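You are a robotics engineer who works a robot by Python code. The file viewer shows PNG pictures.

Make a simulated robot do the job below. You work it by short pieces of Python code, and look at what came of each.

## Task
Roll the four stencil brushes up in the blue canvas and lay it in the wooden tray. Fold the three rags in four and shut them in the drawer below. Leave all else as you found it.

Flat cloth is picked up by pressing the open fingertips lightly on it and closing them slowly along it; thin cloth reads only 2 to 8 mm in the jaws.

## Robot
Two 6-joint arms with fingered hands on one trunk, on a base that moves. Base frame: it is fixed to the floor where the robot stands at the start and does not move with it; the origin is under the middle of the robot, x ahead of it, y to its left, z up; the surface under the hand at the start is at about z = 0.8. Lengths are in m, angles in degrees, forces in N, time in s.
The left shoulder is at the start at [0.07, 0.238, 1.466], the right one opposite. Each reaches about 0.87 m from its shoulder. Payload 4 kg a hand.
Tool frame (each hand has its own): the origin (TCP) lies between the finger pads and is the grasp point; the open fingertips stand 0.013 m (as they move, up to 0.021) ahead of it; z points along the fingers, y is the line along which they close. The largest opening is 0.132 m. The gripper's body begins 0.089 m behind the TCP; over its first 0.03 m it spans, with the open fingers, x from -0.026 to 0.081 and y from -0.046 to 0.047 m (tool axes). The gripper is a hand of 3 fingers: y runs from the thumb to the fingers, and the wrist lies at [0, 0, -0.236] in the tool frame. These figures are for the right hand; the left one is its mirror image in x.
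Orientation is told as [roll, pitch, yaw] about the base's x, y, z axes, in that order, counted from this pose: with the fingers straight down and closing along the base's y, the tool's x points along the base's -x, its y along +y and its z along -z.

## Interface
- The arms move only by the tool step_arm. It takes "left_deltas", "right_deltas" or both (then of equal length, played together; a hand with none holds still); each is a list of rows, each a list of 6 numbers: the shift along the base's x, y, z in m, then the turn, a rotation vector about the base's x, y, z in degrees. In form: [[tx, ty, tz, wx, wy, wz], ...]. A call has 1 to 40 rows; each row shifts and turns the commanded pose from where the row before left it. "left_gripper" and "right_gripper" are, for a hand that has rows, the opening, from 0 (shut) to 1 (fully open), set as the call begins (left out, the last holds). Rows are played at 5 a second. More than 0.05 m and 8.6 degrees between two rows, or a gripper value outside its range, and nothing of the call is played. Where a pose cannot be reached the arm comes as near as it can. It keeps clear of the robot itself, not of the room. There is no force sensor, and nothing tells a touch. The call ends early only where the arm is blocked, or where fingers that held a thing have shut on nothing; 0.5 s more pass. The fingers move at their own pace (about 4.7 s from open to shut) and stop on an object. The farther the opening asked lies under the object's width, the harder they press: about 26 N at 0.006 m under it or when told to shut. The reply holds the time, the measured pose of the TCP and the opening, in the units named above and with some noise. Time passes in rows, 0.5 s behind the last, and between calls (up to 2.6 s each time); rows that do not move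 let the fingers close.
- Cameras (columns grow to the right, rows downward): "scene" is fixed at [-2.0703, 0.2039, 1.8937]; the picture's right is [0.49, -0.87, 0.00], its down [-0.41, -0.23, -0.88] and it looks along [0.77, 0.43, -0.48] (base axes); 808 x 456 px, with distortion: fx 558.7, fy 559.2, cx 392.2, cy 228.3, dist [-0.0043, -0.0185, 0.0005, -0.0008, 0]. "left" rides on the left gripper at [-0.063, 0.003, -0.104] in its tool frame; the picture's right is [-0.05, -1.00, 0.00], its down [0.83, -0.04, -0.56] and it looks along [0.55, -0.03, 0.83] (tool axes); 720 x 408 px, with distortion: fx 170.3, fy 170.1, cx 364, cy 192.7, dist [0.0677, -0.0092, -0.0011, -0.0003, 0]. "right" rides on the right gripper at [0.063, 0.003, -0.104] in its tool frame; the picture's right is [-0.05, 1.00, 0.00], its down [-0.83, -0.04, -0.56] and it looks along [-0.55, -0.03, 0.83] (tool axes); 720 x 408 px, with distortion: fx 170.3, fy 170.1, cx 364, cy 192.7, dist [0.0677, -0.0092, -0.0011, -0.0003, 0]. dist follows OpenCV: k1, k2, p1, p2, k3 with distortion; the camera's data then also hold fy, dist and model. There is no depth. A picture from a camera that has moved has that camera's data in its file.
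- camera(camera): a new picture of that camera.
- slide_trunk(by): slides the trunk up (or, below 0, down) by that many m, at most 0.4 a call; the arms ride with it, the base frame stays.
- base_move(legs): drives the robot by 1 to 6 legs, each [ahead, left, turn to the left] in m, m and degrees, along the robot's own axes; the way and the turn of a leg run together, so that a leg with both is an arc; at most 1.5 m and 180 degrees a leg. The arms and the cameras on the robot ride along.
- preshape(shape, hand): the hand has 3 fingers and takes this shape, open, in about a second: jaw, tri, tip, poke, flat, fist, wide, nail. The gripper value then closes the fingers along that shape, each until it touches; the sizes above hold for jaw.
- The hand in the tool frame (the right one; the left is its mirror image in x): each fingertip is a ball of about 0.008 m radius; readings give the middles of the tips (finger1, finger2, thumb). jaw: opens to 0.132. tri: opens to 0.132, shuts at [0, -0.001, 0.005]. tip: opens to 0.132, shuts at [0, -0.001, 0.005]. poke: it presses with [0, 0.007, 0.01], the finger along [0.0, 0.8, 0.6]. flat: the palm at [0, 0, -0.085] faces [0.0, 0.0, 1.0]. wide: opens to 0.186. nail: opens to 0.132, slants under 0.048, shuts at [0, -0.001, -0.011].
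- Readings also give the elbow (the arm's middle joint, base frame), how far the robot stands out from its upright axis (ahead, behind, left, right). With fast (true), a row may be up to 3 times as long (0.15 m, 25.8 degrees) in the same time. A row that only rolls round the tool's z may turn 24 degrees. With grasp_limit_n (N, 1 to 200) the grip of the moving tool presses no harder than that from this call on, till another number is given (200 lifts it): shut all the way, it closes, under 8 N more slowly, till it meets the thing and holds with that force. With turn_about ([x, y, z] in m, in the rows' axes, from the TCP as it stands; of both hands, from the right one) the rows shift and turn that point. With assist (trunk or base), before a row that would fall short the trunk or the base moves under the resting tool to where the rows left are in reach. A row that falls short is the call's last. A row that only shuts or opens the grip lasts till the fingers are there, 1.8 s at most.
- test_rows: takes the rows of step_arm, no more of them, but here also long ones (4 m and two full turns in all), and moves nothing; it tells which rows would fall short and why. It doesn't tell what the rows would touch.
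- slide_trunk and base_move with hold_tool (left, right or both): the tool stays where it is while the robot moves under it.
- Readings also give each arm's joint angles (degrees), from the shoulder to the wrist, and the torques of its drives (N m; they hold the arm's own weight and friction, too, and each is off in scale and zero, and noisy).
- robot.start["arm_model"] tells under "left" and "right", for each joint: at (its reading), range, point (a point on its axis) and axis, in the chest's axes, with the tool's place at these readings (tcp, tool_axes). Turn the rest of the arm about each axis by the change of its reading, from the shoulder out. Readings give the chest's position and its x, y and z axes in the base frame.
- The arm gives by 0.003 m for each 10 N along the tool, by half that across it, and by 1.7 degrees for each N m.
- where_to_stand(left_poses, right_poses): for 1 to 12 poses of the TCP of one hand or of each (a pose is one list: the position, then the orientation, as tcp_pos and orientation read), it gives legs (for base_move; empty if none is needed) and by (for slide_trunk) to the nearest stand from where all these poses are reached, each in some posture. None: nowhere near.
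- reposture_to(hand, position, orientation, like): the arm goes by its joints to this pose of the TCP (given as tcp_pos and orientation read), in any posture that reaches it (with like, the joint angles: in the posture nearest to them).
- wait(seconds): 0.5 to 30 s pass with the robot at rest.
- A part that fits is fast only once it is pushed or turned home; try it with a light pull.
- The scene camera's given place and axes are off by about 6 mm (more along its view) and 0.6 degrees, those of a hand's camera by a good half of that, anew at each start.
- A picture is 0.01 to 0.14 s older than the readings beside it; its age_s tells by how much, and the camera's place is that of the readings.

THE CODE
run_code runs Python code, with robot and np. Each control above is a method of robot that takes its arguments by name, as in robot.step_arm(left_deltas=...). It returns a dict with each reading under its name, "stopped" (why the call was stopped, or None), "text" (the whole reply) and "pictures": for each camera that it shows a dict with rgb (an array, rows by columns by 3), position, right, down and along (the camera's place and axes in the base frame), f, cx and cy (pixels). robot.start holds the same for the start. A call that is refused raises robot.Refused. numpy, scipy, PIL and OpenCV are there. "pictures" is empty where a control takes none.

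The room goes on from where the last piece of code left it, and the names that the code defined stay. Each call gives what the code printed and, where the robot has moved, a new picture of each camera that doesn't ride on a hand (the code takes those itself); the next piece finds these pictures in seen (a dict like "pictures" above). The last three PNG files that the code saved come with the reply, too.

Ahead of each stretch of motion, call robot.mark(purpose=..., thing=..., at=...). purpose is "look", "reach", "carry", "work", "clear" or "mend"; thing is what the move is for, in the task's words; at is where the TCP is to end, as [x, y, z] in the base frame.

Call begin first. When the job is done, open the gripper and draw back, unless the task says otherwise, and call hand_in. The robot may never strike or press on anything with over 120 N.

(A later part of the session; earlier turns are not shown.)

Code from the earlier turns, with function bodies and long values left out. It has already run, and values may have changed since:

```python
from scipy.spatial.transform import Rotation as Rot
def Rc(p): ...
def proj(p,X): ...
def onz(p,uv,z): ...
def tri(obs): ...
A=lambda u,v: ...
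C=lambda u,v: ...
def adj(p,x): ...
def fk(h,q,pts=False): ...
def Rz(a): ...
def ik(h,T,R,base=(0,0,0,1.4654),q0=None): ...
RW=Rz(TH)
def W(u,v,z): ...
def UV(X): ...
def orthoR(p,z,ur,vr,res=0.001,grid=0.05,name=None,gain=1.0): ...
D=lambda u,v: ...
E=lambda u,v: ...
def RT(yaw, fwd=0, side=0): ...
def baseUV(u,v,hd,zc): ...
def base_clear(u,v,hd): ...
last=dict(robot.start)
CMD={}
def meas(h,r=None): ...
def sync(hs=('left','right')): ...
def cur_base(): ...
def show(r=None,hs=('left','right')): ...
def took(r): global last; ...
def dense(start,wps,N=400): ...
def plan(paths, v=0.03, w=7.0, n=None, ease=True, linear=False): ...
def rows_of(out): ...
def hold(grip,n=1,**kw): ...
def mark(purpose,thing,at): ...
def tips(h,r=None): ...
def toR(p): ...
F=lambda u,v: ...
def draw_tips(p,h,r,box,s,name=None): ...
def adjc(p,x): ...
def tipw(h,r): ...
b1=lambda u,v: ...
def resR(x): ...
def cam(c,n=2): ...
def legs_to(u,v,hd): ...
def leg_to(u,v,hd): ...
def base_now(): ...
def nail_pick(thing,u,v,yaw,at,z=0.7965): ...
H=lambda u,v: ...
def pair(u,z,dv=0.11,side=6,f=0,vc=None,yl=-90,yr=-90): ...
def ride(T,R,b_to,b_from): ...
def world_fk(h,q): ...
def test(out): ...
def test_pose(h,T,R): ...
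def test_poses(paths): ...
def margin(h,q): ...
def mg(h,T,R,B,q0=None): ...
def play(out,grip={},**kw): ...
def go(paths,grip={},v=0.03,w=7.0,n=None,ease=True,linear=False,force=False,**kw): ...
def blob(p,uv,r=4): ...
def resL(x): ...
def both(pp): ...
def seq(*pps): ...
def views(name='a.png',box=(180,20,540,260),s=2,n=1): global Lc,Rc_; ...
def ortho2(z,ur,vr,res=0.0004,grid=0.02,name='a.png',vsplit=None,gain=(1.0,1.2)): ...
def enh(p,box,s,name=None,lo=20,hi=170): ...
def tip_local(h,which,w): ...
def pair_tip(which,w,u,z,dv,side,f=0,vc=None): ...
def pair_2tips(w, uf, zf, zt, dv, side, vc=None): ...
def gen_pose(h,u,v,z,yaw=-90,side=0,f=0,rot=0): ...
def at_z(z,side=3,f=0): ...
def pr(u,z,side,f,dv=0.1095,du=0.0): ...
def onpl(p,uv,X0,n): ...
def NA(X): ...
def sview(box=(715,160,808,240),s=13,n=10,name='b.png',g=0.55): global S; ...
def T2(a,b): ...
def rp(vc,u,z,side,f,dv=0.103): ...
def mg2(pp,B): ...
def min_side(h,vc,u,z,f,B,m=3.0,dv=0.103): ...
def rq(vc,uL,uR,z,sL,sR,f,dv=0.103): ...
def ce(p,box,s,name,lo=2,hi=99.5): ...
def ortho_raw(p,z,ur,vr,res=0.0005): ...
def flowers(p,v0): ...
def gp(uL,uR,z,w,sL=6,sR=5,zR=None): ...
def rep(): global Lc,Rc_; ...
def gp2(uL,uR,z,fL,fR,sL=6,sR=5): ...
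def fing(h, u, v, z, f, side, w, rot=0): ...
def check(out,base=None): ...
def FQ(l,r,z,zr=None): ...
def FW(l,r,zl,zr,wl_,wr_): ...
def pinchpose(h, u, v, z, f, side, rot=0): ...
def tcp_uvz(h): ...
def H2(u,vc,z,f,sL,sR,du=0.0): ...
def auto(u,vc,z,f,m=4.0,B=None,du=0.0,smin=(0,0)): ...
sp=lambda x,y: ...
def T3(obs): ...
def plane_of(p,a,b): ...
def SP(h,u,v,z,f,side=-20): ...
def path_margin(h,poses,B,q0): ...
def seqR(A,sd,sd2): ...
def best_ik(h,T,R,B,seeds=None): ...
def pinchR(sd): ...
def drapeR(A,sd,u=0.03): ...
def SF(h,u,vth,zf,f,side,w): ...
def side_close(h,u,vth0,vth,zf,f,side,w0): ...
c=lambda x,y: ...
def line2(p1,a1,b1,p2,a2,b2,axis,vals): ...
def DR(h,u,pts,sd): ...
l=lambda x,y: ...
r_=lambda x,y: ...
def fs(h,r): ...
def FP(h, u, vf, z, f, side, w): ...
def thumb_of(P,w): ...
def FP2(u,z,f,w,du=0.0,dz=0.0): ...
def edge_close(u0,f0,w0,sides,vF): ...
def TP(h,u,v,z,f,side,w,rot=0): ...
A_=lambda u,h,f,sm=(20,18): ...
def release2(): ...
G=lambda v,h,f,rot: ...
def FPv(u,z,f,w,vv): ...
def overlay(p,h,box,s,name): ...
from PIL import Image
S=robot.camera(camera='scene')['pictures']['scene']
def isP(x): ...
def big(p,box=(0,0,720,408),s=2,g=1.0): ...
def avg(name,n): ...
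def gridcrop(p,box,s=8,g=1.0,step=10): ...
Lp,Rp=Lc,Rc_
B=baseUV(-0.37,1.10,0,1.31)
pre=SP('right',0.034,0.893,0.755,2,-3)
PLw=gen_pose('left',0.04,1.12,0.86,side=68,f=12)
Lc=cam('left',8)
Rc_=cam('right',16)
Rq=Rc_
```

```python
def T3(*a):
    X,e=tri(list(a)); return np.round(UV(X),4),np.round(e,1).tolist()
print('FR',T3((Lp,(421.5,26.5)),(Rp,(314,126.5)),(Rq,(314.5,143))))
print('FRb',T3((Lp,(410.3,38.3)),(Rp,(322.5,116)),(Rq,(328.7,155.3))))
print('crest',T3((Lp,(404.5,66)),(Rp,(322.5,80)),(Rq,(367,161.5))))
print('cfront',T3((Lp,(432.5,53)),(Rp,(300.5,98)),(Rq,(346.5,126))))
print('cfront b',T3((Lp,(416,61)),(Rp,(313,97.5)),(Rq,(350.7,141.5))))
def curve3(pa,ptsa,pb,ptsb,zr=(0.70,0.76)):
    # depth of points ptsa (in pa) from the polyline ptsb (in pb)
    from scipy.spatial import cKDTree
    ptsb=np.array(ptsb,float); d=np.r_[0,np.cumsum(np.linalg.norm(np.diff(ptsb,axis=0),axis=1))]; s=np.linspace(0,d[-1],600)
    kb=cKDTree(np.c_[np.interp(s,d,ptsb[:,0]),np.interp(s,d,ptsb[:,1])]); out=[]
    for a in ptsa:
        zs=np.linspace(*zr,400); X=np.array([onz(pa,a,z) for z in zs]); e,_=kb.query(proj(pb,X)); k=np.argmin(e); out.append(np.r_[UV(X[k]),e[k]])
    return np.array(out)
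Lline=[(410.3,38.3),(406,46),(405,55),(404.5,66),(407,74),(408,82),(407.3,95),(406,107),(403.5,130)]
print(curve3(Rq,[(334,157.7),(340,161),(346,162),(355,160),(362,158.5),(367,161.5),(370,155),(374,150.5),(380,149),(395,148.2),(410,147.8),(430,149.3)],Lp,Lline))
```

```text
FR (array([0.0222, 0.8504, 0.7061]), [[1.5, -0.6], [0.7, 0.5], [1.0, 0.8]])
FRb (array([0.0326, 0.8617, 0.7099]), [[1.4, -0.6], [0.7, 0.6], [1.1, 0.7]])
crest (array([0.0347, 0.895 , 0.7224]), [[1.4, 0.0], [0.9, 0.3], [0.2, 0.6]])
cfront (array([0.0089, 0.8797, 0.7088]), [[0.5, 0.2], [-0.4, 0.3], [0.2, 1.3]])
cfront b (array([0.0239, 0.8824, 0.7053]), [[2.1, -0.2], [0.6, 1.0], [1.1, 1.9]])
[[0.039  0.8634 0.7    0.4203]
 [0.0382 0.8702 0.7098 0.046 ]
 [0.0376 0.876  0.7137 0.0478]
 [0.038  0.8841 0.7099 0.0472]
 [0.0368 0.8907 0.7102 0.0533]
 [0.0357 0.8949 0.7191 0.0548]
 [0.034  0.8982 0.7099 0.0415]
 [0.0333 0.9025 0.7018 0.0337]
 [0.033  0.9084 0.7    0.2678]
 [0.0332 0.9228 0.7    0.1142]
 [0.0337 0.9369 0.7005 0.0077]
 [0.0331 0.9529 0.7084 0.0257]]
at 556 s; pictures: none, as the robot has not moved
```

```python
G=SP('right',0.0345,0.8945,0.7215,2,-3)
r=go({'right':[G]},v=0.012); print(tips('right'))
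Ra1=cam('right',4)
r=hold({'right':0.0},n=6,grasp_limit_n=20); print(tips('right'))
Ra2=cam('right',4)
r=go({'right':[SP('right',0.034,0.8945,0.755,2,-3)]},v=0.01)
Lc=cam('left',8); Rc_=cam('right',8)
bx=(270,100,470,260)
a=big(Ra1,bx,4,1.15); b=big(Ra2,bx,4,1.15); im=Image.new('RGB',(1600,640)); im.paste(a,(0,0)); im.paste(b,(800,0)); im.save('a.png')
a=big(Lc,(300,80,420,176),6.66,1.0); b=big(Rc_,bx,4,1.15); im=Image.new('RGB',(1600,640)); im.paste(a,(0,0)); im.paste(b,(800,0)); im.save('b.png')
```

```text
check right rows 5 min margin 7.5 at 0 worst err 0.0001 q end [ -5.  -4.   0.  94.  -2. -87. -90.]
t 557.4 stopped None base [-0.2854, 1.1246, -4.1] chest z 1.3103
right uvz [0.0341 0.8933 0.7215] err mm [-0.4 -1.2  0. ] rot err [0.1 0.1 0. ] w 0.037 q [-4.7, -3.7, 0.0, 94.5, -1.6, -86.8, -90.1] tq [6.5, -0.92, -0.26, 6.91, -0.01, 0.1, -0.02]
[[0.0219 0.9209 0.717 ]
 [0.0453 0.92   0.7178]
 [0.0343 0.8653 0.7159]]
t 560.8 stopped None base [-0.2854, 1.1246, -4.1] chest z 1.3103
right uvz [0.034  0.8935 0.7216] err mm [-0.5 -1.   0.1] rot err [0.1 0.1 0. ] w 0.0 q [-4.7, -3.7, 0.0, 94.5, -1.6, -86.8, -90.1] tq [6.74, -1.03, -0.23, 6.54, 0.01, -0.02, 0.02]
[[0.0221 0.8895 0.7179]
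 [0.0466 0.8989 0.7165]
 [0.0333 0.8939 0.7181]]
check right rows 6 min margin 7.2 at 5 worst err 0.0001 q end [ -5.  -4.   0. 101.  -2. -93. -90.]
t 562.6 stopped None base [-0.2855, 1.1246, -4.1] chest z 1.3103
right uvz [0.0336 0.8934 0.7543] err mm [-0.4 -1.1 -0.7] rot err [0.1 0.1 0. ] w 0.0 q [-5.1, -4.1, 0.0, 100.8, -2.0, -92.7, -90.3] tq [7.1, -0.1, -0.14, 7.06, 0.15, -0.06, 0.03]
at 563 s; pictures: scene, a.png, b.png
```

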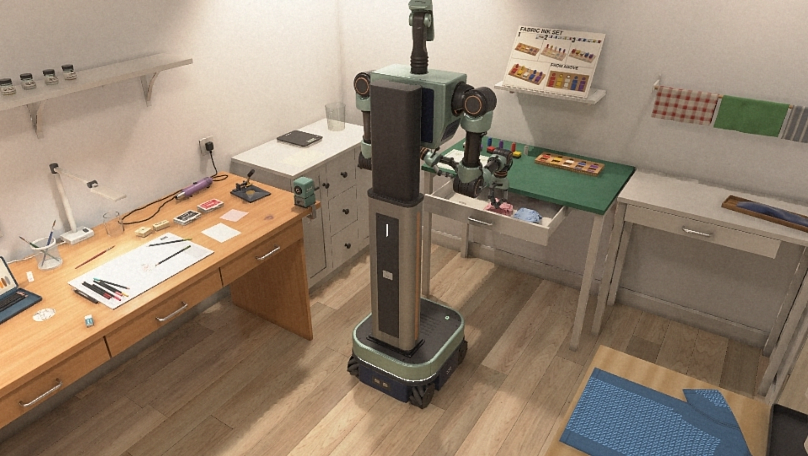

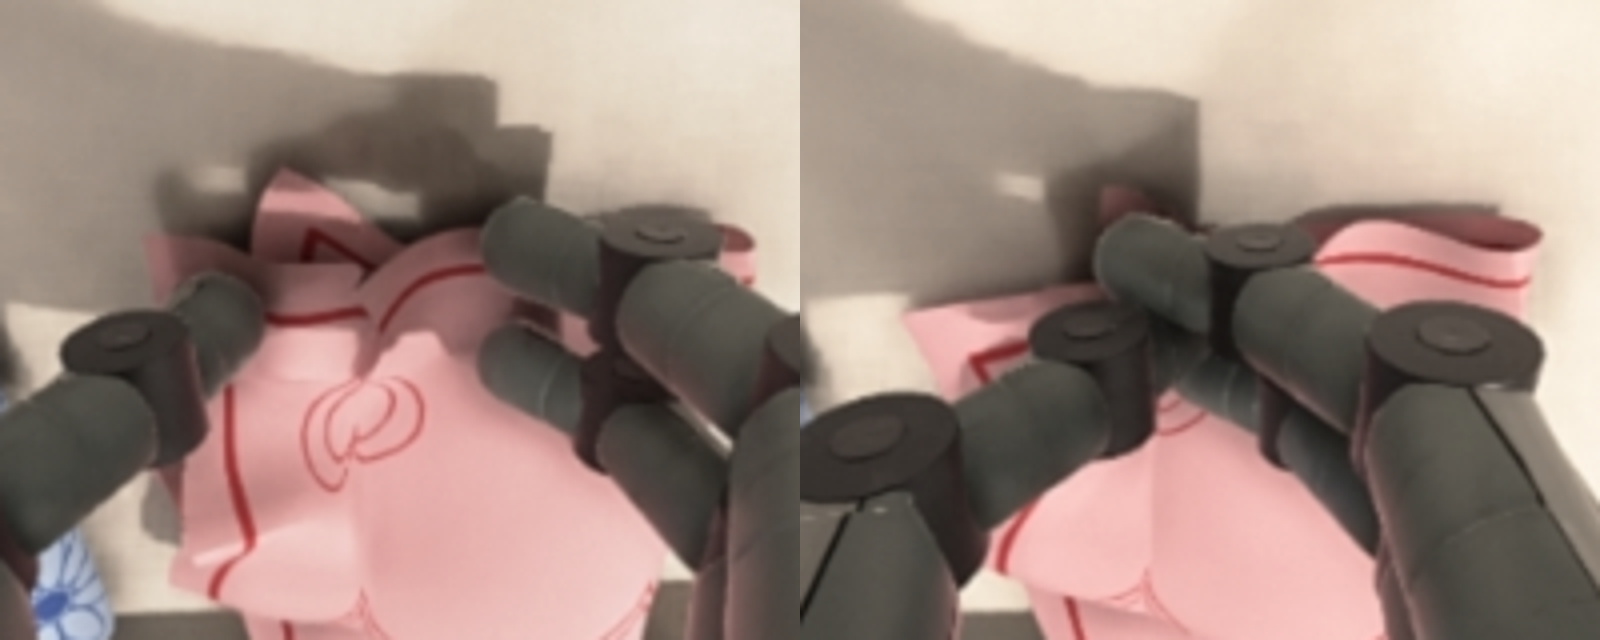

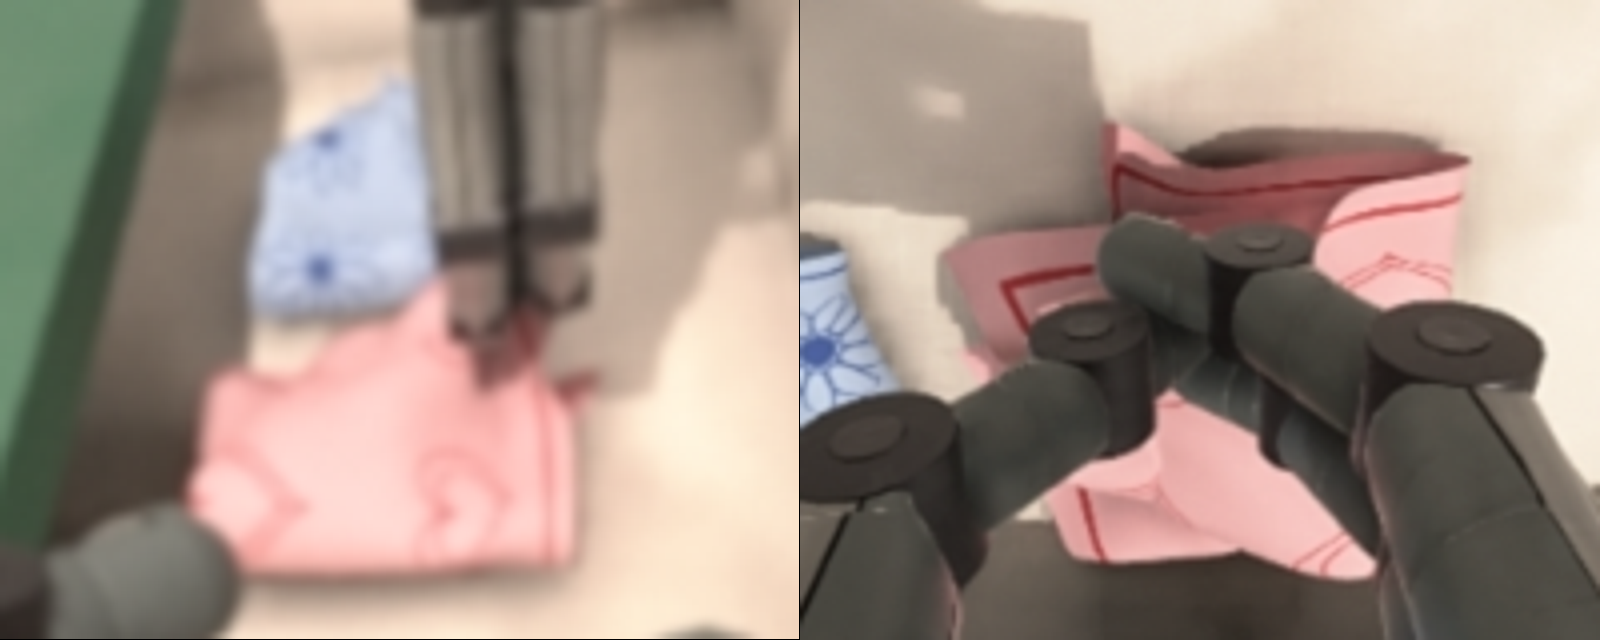

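```python
r=go({'right':[SP('right',0.034,0.915,0.83,8,-8),SP('right',0.04,0.95,0.93,20,-22)]},v=0.016)
Lc=cam('left',8); Rc_=cam('right',8)
big(Lc,(180,0,540,260),4,0.95).save('a.png'); big(Rc_,(180,60,540,320),4,1.15).save('b.png')
```

```text
check right rows 14 min margin 6.2 at 13 worst err 0.0000 q end [ -11.   -5.    0.  134.   14. -100.  -83.]
t 566.5 stopped None base [-0.2854, 1.1246, -4.1] chest z 1.3103
right uvz [0.0393 0.9488 0.9304] err mm [-0.7 -1.2  0.4] rot err [ 0.1 -0.1 -0. ] w 0.0 q [-11.4, -5.0, 0.0, 134.2, 14.5, -99.9, -82.4] tq [4.4, -0.63, -0.05, 6.13, 0.25, 0.48, -0.03]
at 567 s; pictures: scene, a.png, b.png
```

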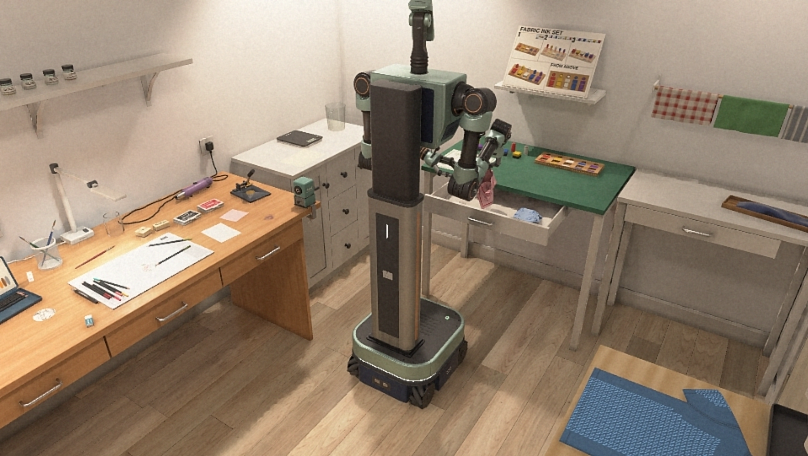

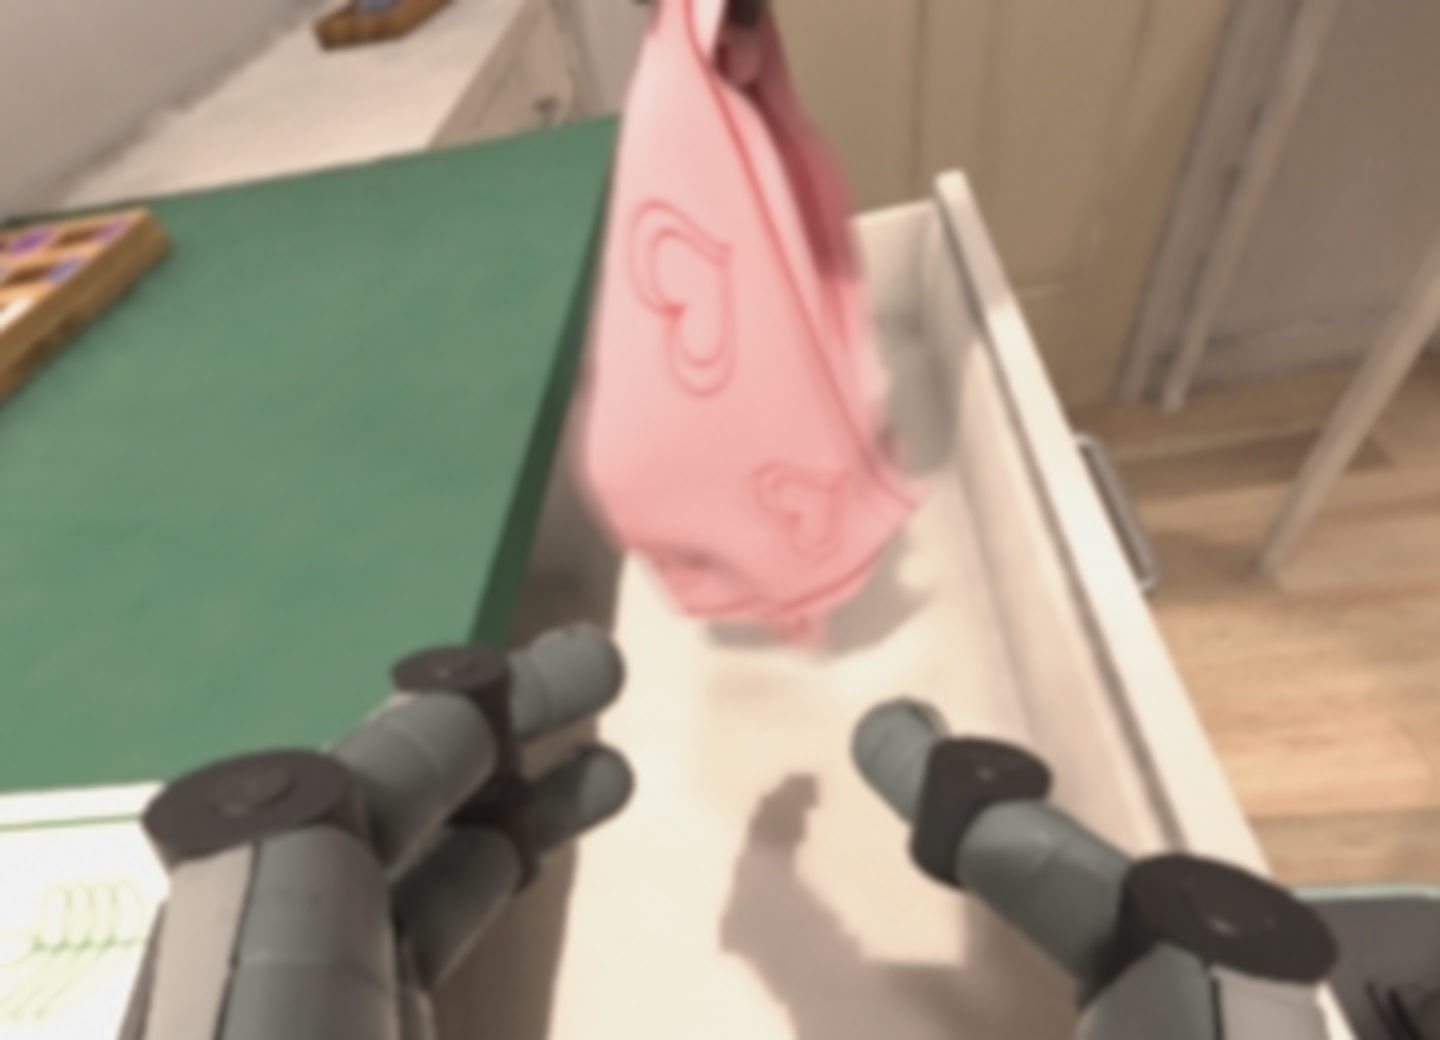

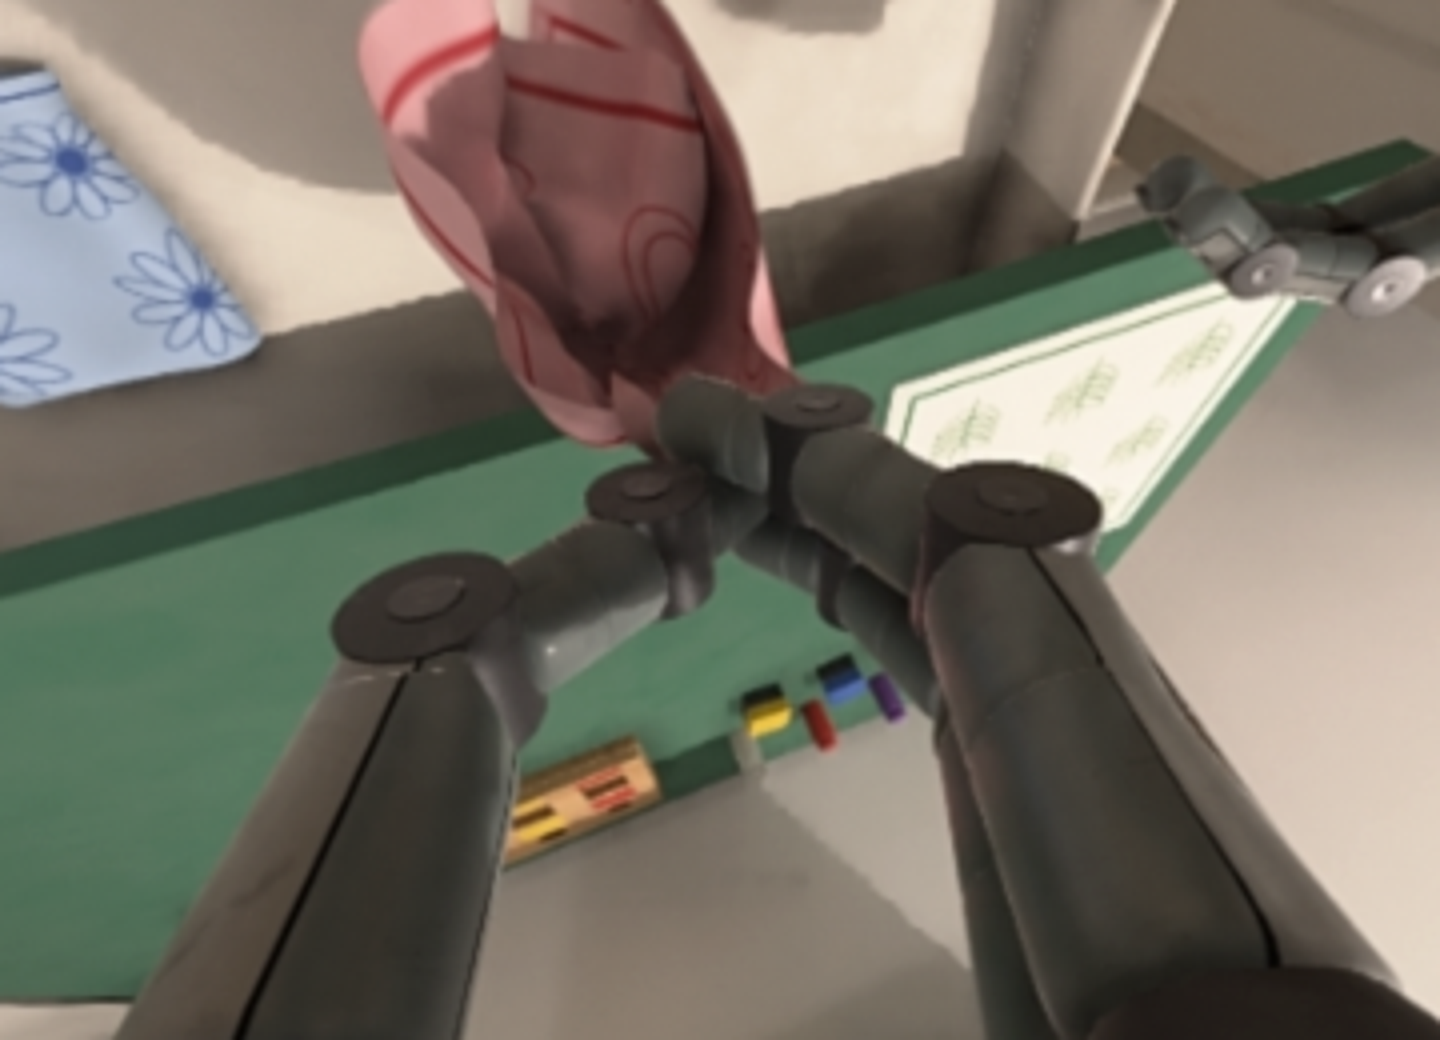

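```python
r=took(robot.slide_trunk(by=0.13,hold_tool='left')); sync(); show()
Lc=cam('left',8); Rc_=cam('right',8)
big(Lc,(180,0,540,260),4,0.95).save('a.png'); big(Rc_,(180,0,540,260),4,1.15).save('b.png'); sview((440,120,560,230),9,10,'c.png',0.8)
```

```text
t 571.8 stopped None base [-0.2854, 1.1246, -4.1] chest z 1.4405
left uvz [0.0396 1.119  0.8592] err mm [0. 0. 0.] rot err [0. 0. 0.] w 0.04 q [5.0, -0.1, 0.0, 56.5, 72.6, -76.1, -38.4] tq [7.86, -0.13, 0.34, 4.41, 0.75, -0.32, 0.06]
right uvz [0.0401 0.9486 1.0599] err mm [0. 0. 0.] rot err [0. 0. 0.] w 0.0 q [-11.3, -4.8, 0.0, 134.1, 14.6, -99.9, -82.4] tq [4.93, -0.22, -0.17, 5.89, 0.39, 0.46, 0.05]
at 572 s; pictures: scene, a.png, b.png, c.png
```

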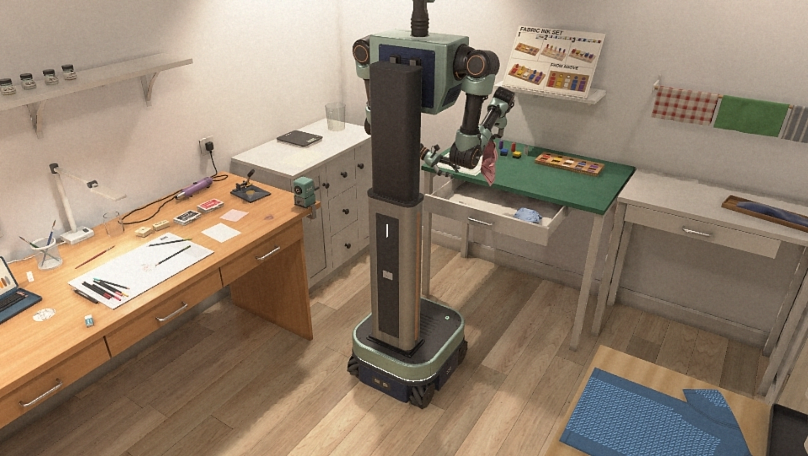

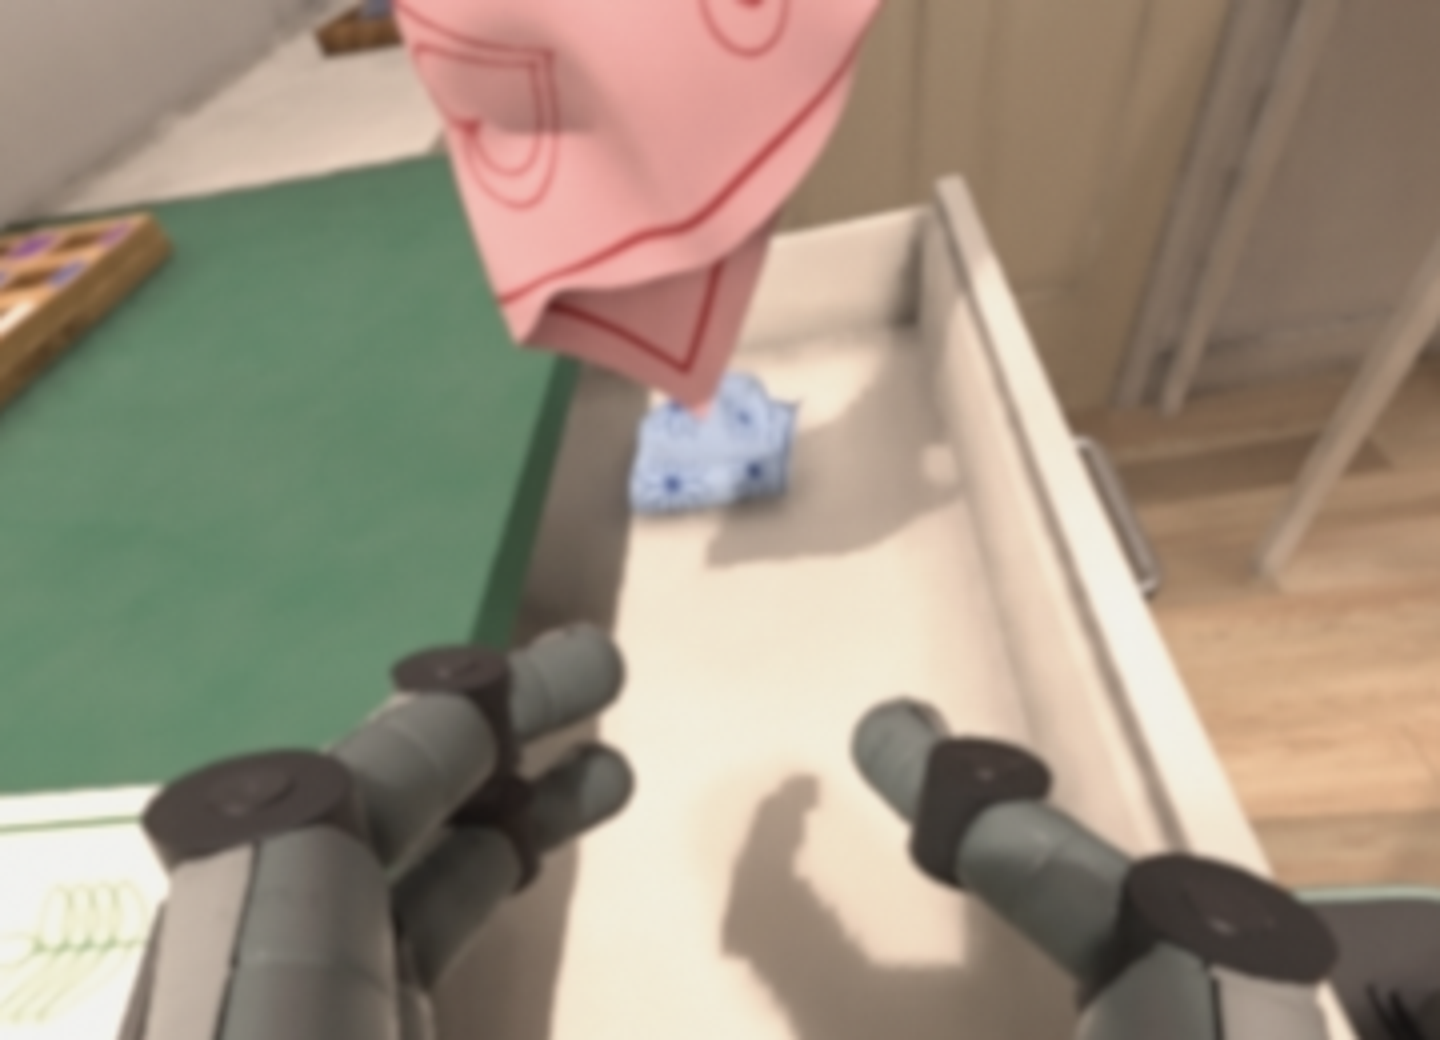

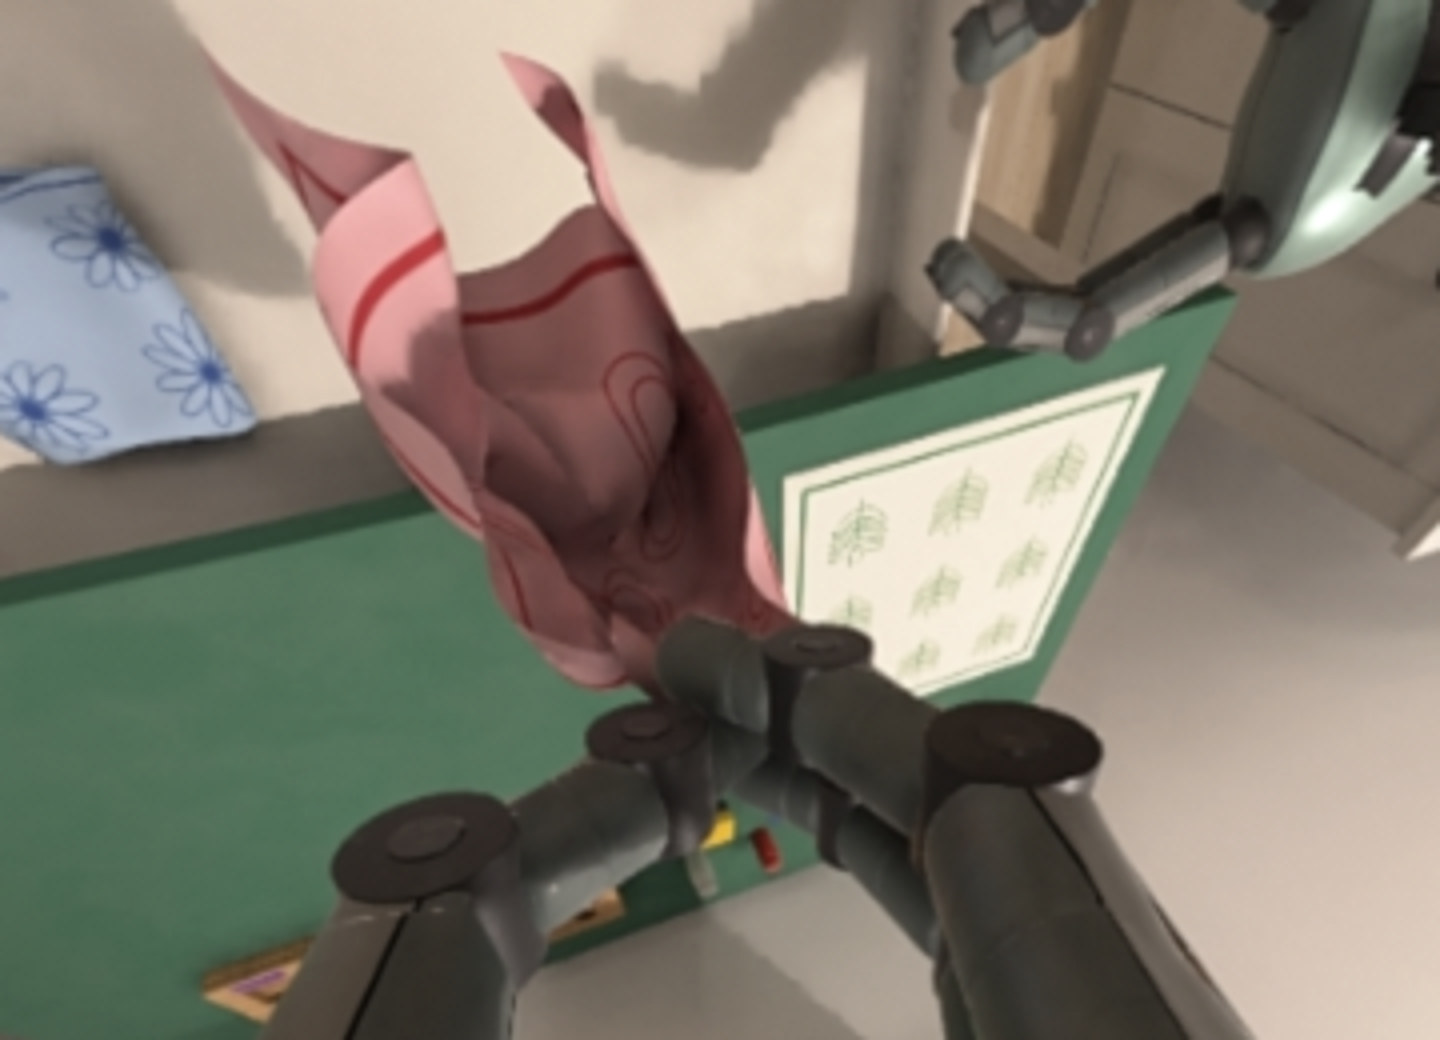

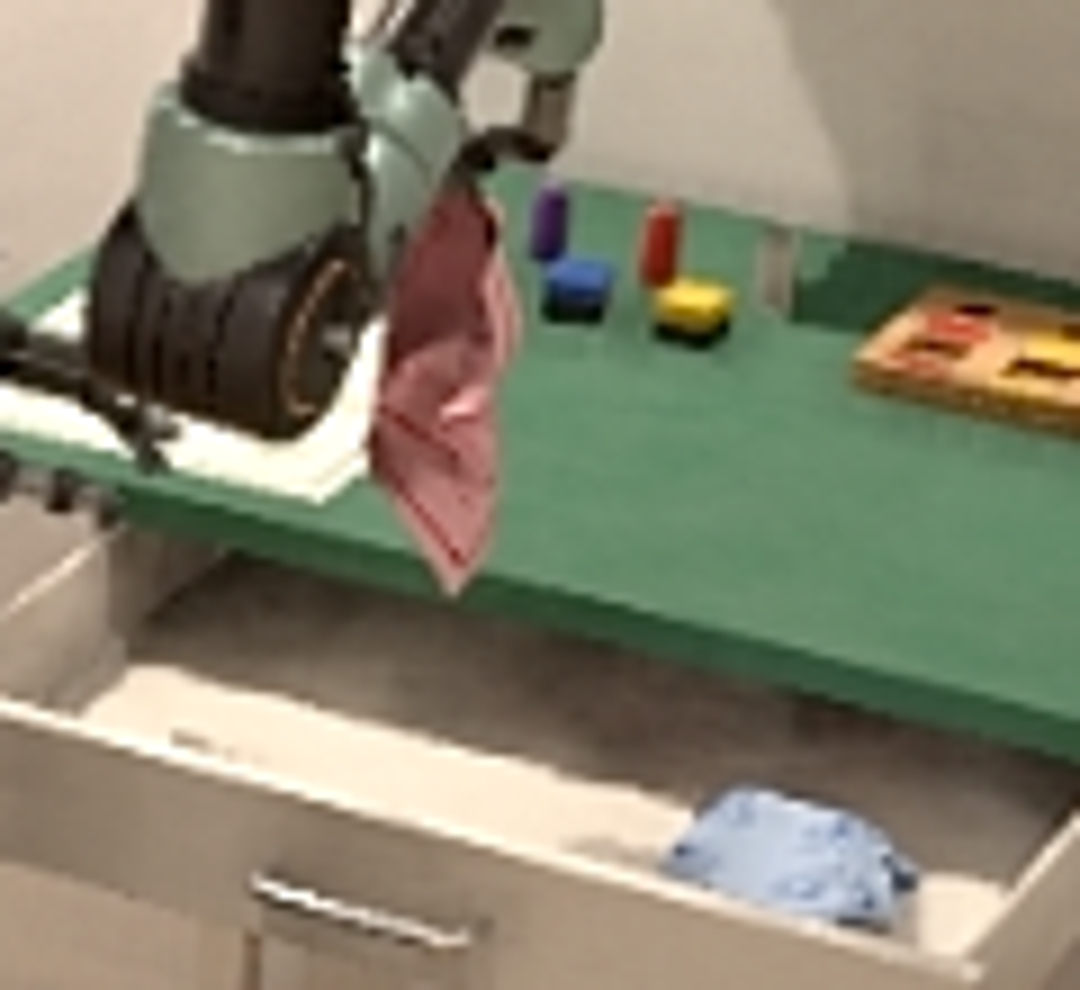

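```python
print(UV(Rc_['position']),UV(Lc['position']))
X,e=tri([(Lc,(354.7,104.3)),(S,(490.2,186))]); print('RL',UV(X),e,proj(Rc_,X))
for nm,px in {'pointL':(231,12),'FL':(305,13),'kink':(283,38),'cross':(300,122)}.items():
    print(nm,[ (z,UV(onz(Rc_,px,z))[:2].round(3).tolist(),proj(S,onz(Rc_,px,z)).round(1).tolist(),proj(Lc,onz(Rc_,px,z)).round(0).tolist()) for z in (0.8,0.85,0.9,0.95,1.0)])
S=cam('scene',24)
gridcrop(S,(470,125,510,192),16,1.3,5).save('c.png'); gridcrop(Rc_,(220,0,400,190),6,1.5).save('b.png')
```

```text
[-0.0553  0.9269  1.1302] [0.0235 1.1898 0.9556]
RL [0.063  0.9405 0.8219] [array([0.3, 0.5]), array([ 0.1, -0.1])] [303.2982  77.9595]
pointL [(0.8, [-0.004, 0.885], [495.1, 198.8], [398.0, 93.0]), (0.85, [-0.011, 0.891], [494.0, 188.7], [404.0, 57.0]), (0.9, [-0.019, 0.898], [492.8, 178.5], [415.0, 1.0]), (0.95, [-0.027, 0.904], [491.6, 168.0], [431.0, -92.0]), (1.0, [-0.035, 0.91], [490.4, 157.2], [456.0, -240.0])]
FL [(0.8, [0.004, 0.968], [478.6, 193.6], [397.0, 125.0]), (0.85, [-0.005, 0.962], [479.8, 184.4], [405.0, 83.0]), (0.9, [-0.014, 0.956], [481.0, 175.0], [417.0, 18.0]), (0.95, [-0.023, 0.95], [482.3, 165.4], [437.0, -92.0]), (1.0, [-0.032, 0.943], [483.6, 155.4], [464.0, -255.0])]
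kink [(0.8, [0.023, 0.932], [488.0, 194.0], [383.0, 112.0]), (0.85, [0.011, 0.931], [487.9, 184.8], [390.0, 73.0]), (0.9, [-0.0, 0.93], [487.7, 175.3], [400.0, 14.0]), (0.95, [-0.012, 0.929], [487.6, 165.5], [417.0, -87.0]), (1.0, [-0.024, 0.929], [487.5, 155.5], [444.0, -246.0])]
cross [(0.8, [0.14, 0.91], [503.1, 185.7], [315.0, 114.0]), (0.85, [0.11, 0.913], [500.9, 177.9], [320.0, 79.0]), (0.9, [0.081, 0.915], [498.7, 169.7], [327.0, 26.0]), (0.95, [0.051, 0.918], [496.3, 161.3], [339.0, -63.0]), (1.0, [0.022, 0.92], [493.9, 152.5], [363.0, -220.0])]
at 572 s; pictures: c.png, b.png
```

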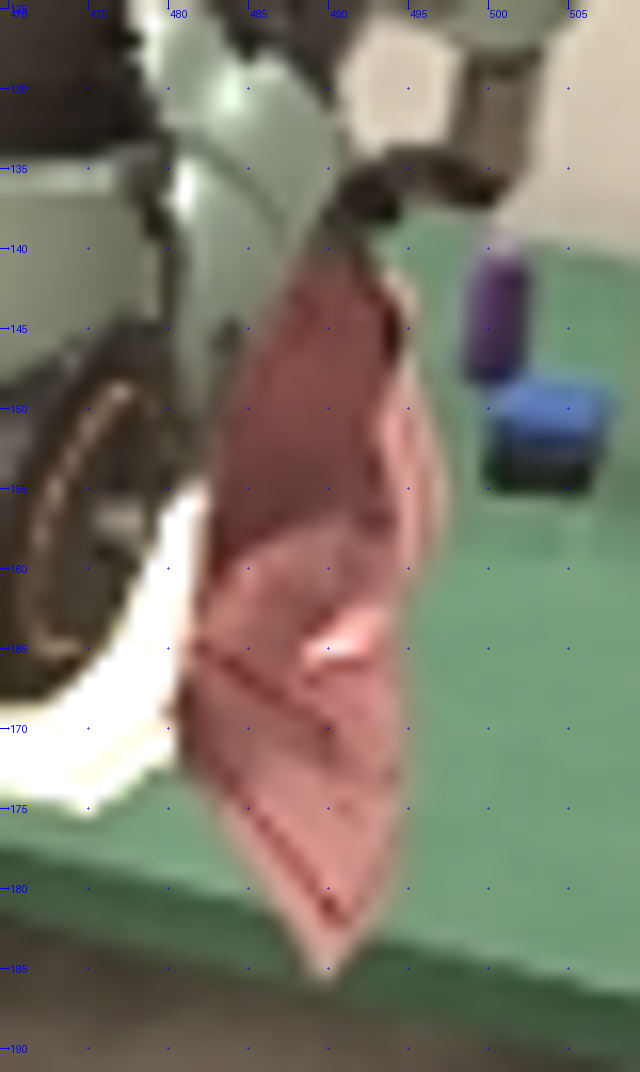

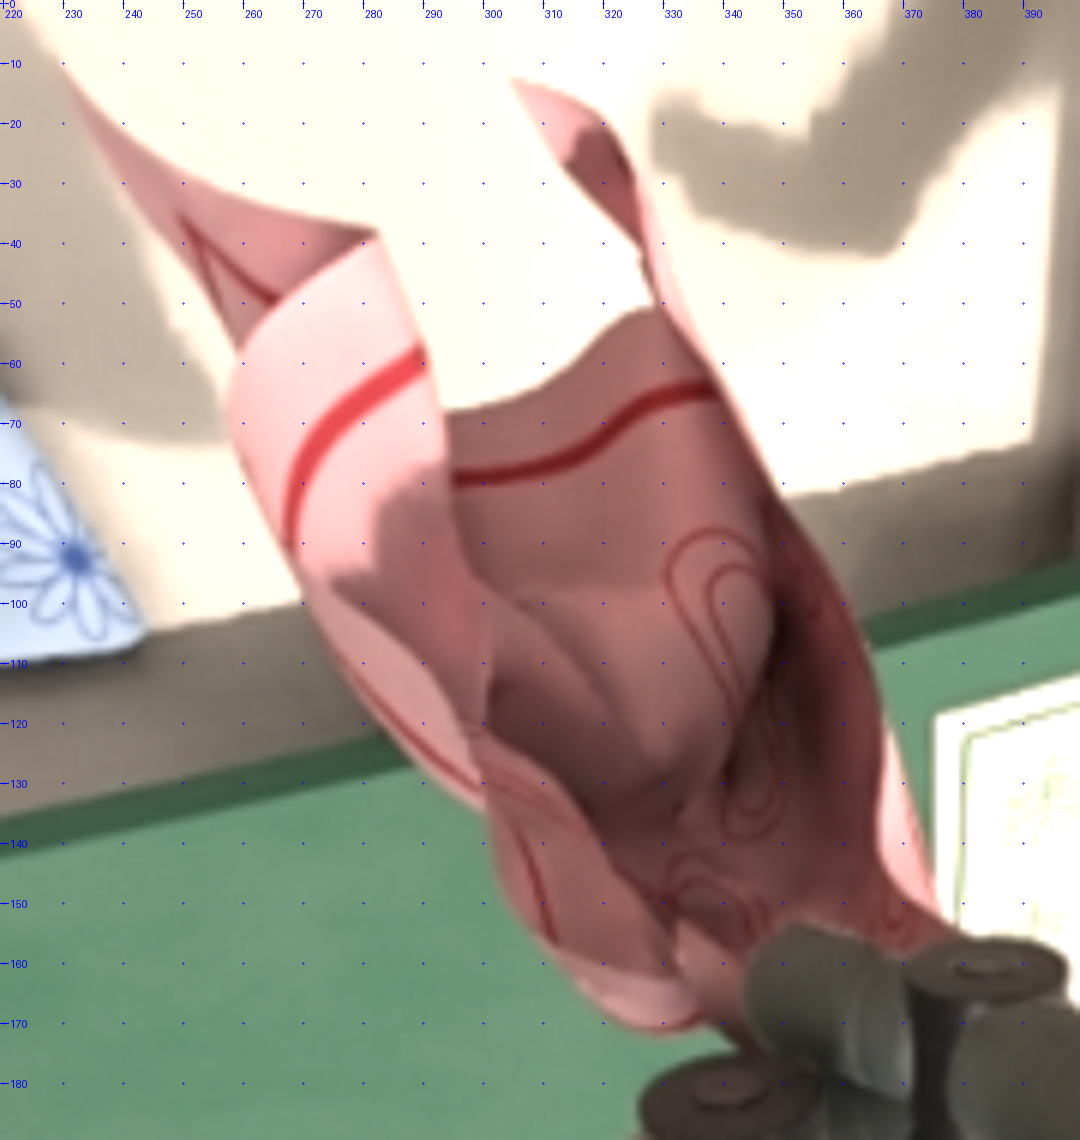

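```python
B=cur_base()
def rotv(P,a,pos):  # same orientation turned about the vertical, at a new place
    return (W(*pos),Rz(a)@P[1])
R_hold=gen_pose('right',0.075,1.02,1.06,side=33,f=25,rot=25)
d=Rot.from_matrix(R_hold[1]@CMD['right'][1].T); print(np.degrees(UV(d.as_rotvec())))
print(mg('right',*R_hold,B,q0=list(last['right_joint angles'])))
for s,f,rot in [(33,25,25),(30,35,15),(38,15,35),(30,20,35),(25,30,30)]:
    P=gen_pose('right',0.075,1.02,1.06,side=s,f=f,rot=rot); print(s,f,rot,best_ik('right',*P,B),(RW.T@P[1]).round(2).T.tolist())
print((RW.T@CMD['right'][1]).round(2).T.tolist())
for s in (70,80,90):
    P=gen_pose('left',-0.005,1.15,0.90,side=s,f=0,rot=32); print(s,best_ik('left',*P,B),(RW.T@P[1]).round(2).T.tolist())
```

```text
[ 31.6914  41.0218 -39.6539]
9.7
33 25 25 (np.float64(9.7), array([   4.,   -1.,    0.,  112.,   41., -105.,  -17.])) [[-0.56, 0.66, 0.49], [0.82, 0.38, 0.42], [0.09, 0.64, -0.76]]
30 35 15 (np.float64(7.8), array([ -7.,  -4.,   0., 122.,  34., -90., -18.])) [[-0.5, 0.76, 0.41], [0.79, 0.21, 0.57], [0.35, 0.61, -0.71]]
38 15 35 (-99, None) [[-0.58, 0.55, 0.59], [0.79, 0.55, 0.26], [-0.19, 0.62, -0.76]]
30 20 35 (-99, None) [[-0.64, 0.61, 0.47], [0.77, 0.54, 0.34], [-0.04, 0.58, -0.81]]
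25 30 30 (np.float64(7.1), array([   1.,   -5.,    0.,  117.,   33., -103.,  -25.])) [[-0.64, 0.68, 0.37], [0.75, 0.43, 0.5], [0.18, 0.59, -0.78]]
[[-0.93, 0.13, -0.35], [-0.0, 0.94, 0.34], [0.37, 0.32, -0.87]]
70 (np.float64(9.5), array([-24.,   0.,   0.,  90.,  82., -54., -15.])) [[-0.18, 0.29, -0.94], [0.85, 0.53, -0.0], [0.5, -0.8, -0.34]]
80 (np.float64(10.8), array([-21.,   1.,   0.,  79.,  99., -58., -31.])) [[-0.09, 0.15, -0.98], [0.85, 0.53, -0.0], [0.52, -0.84, -0.17]]
90 (np.float64(10.9), array([-15.,   1.,   0.,  66., 113., -67., -44.])) [[-0.0, 0.0, -1.0], [0.85, 0.53, -0.0], [0.53, -0.85, -0.0]]
at 572 s; pictures: none, as the robot has not moved
```

```python
LW=gen_pose('left',-0.015,1.165,0.895,side=80,f=0,rot=32)
mark('mend','pink printed square, folded by mistake',LW[0])
r=go({'left':[LW],'right':[R_hold]},{'left':0.04},v=0.015,w=5)
Lc=cam('left',8); Rc_=cam('right',8); S=cam('scene',10)
big(Lc,(180,0,540,260),4,0.95).save('a.png'); big(Rc_,(180,0,540,260),4,1.15).save('b.png'); gridcrop(S,(430,115,510,195),12,1.3,10).save('c.png')
```

```text
check left rows 16 min margin 9.5 at 0 worst err 0.0001 q end [-21.   3.   0.  78. 102. -59. -33.]
check right rows 16 min margin 6.5 at 8 worst err 0.0001 q end [   4.   -1.    0.  112.   41. -105.  -17.]
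t 576.1 stopped None base [-0.2854, 1.1246, -4.1] chest z 1.4402
left uvz [-0.0139  1.165   0.8965] err mm [1.1 0.  1.5] rot err [-0.   0.1  0.1] w 0.04 q [-21.6, 3.3, 0.0, 79.3, 102.1, -58.4, -31.9] tq [0.3, 0.14, 0.3, 4.84, 0.72, -0.59, 0.03]
right uvz [0.0754 1.0205 1.0596] err mm [ 0.4  0.5 -0.4] rot err [-0.  -0.1 -0.2] w 0.0 q [4.5, -1.2, 0.0, 112.6, 40.4, -105.4, -16.9] tq [8.85, -0.72, -0.27, 6.42, 0.47, 0.34, 0.06]
at 578 s; pictures: scene, a.png, b.png, c.png
```

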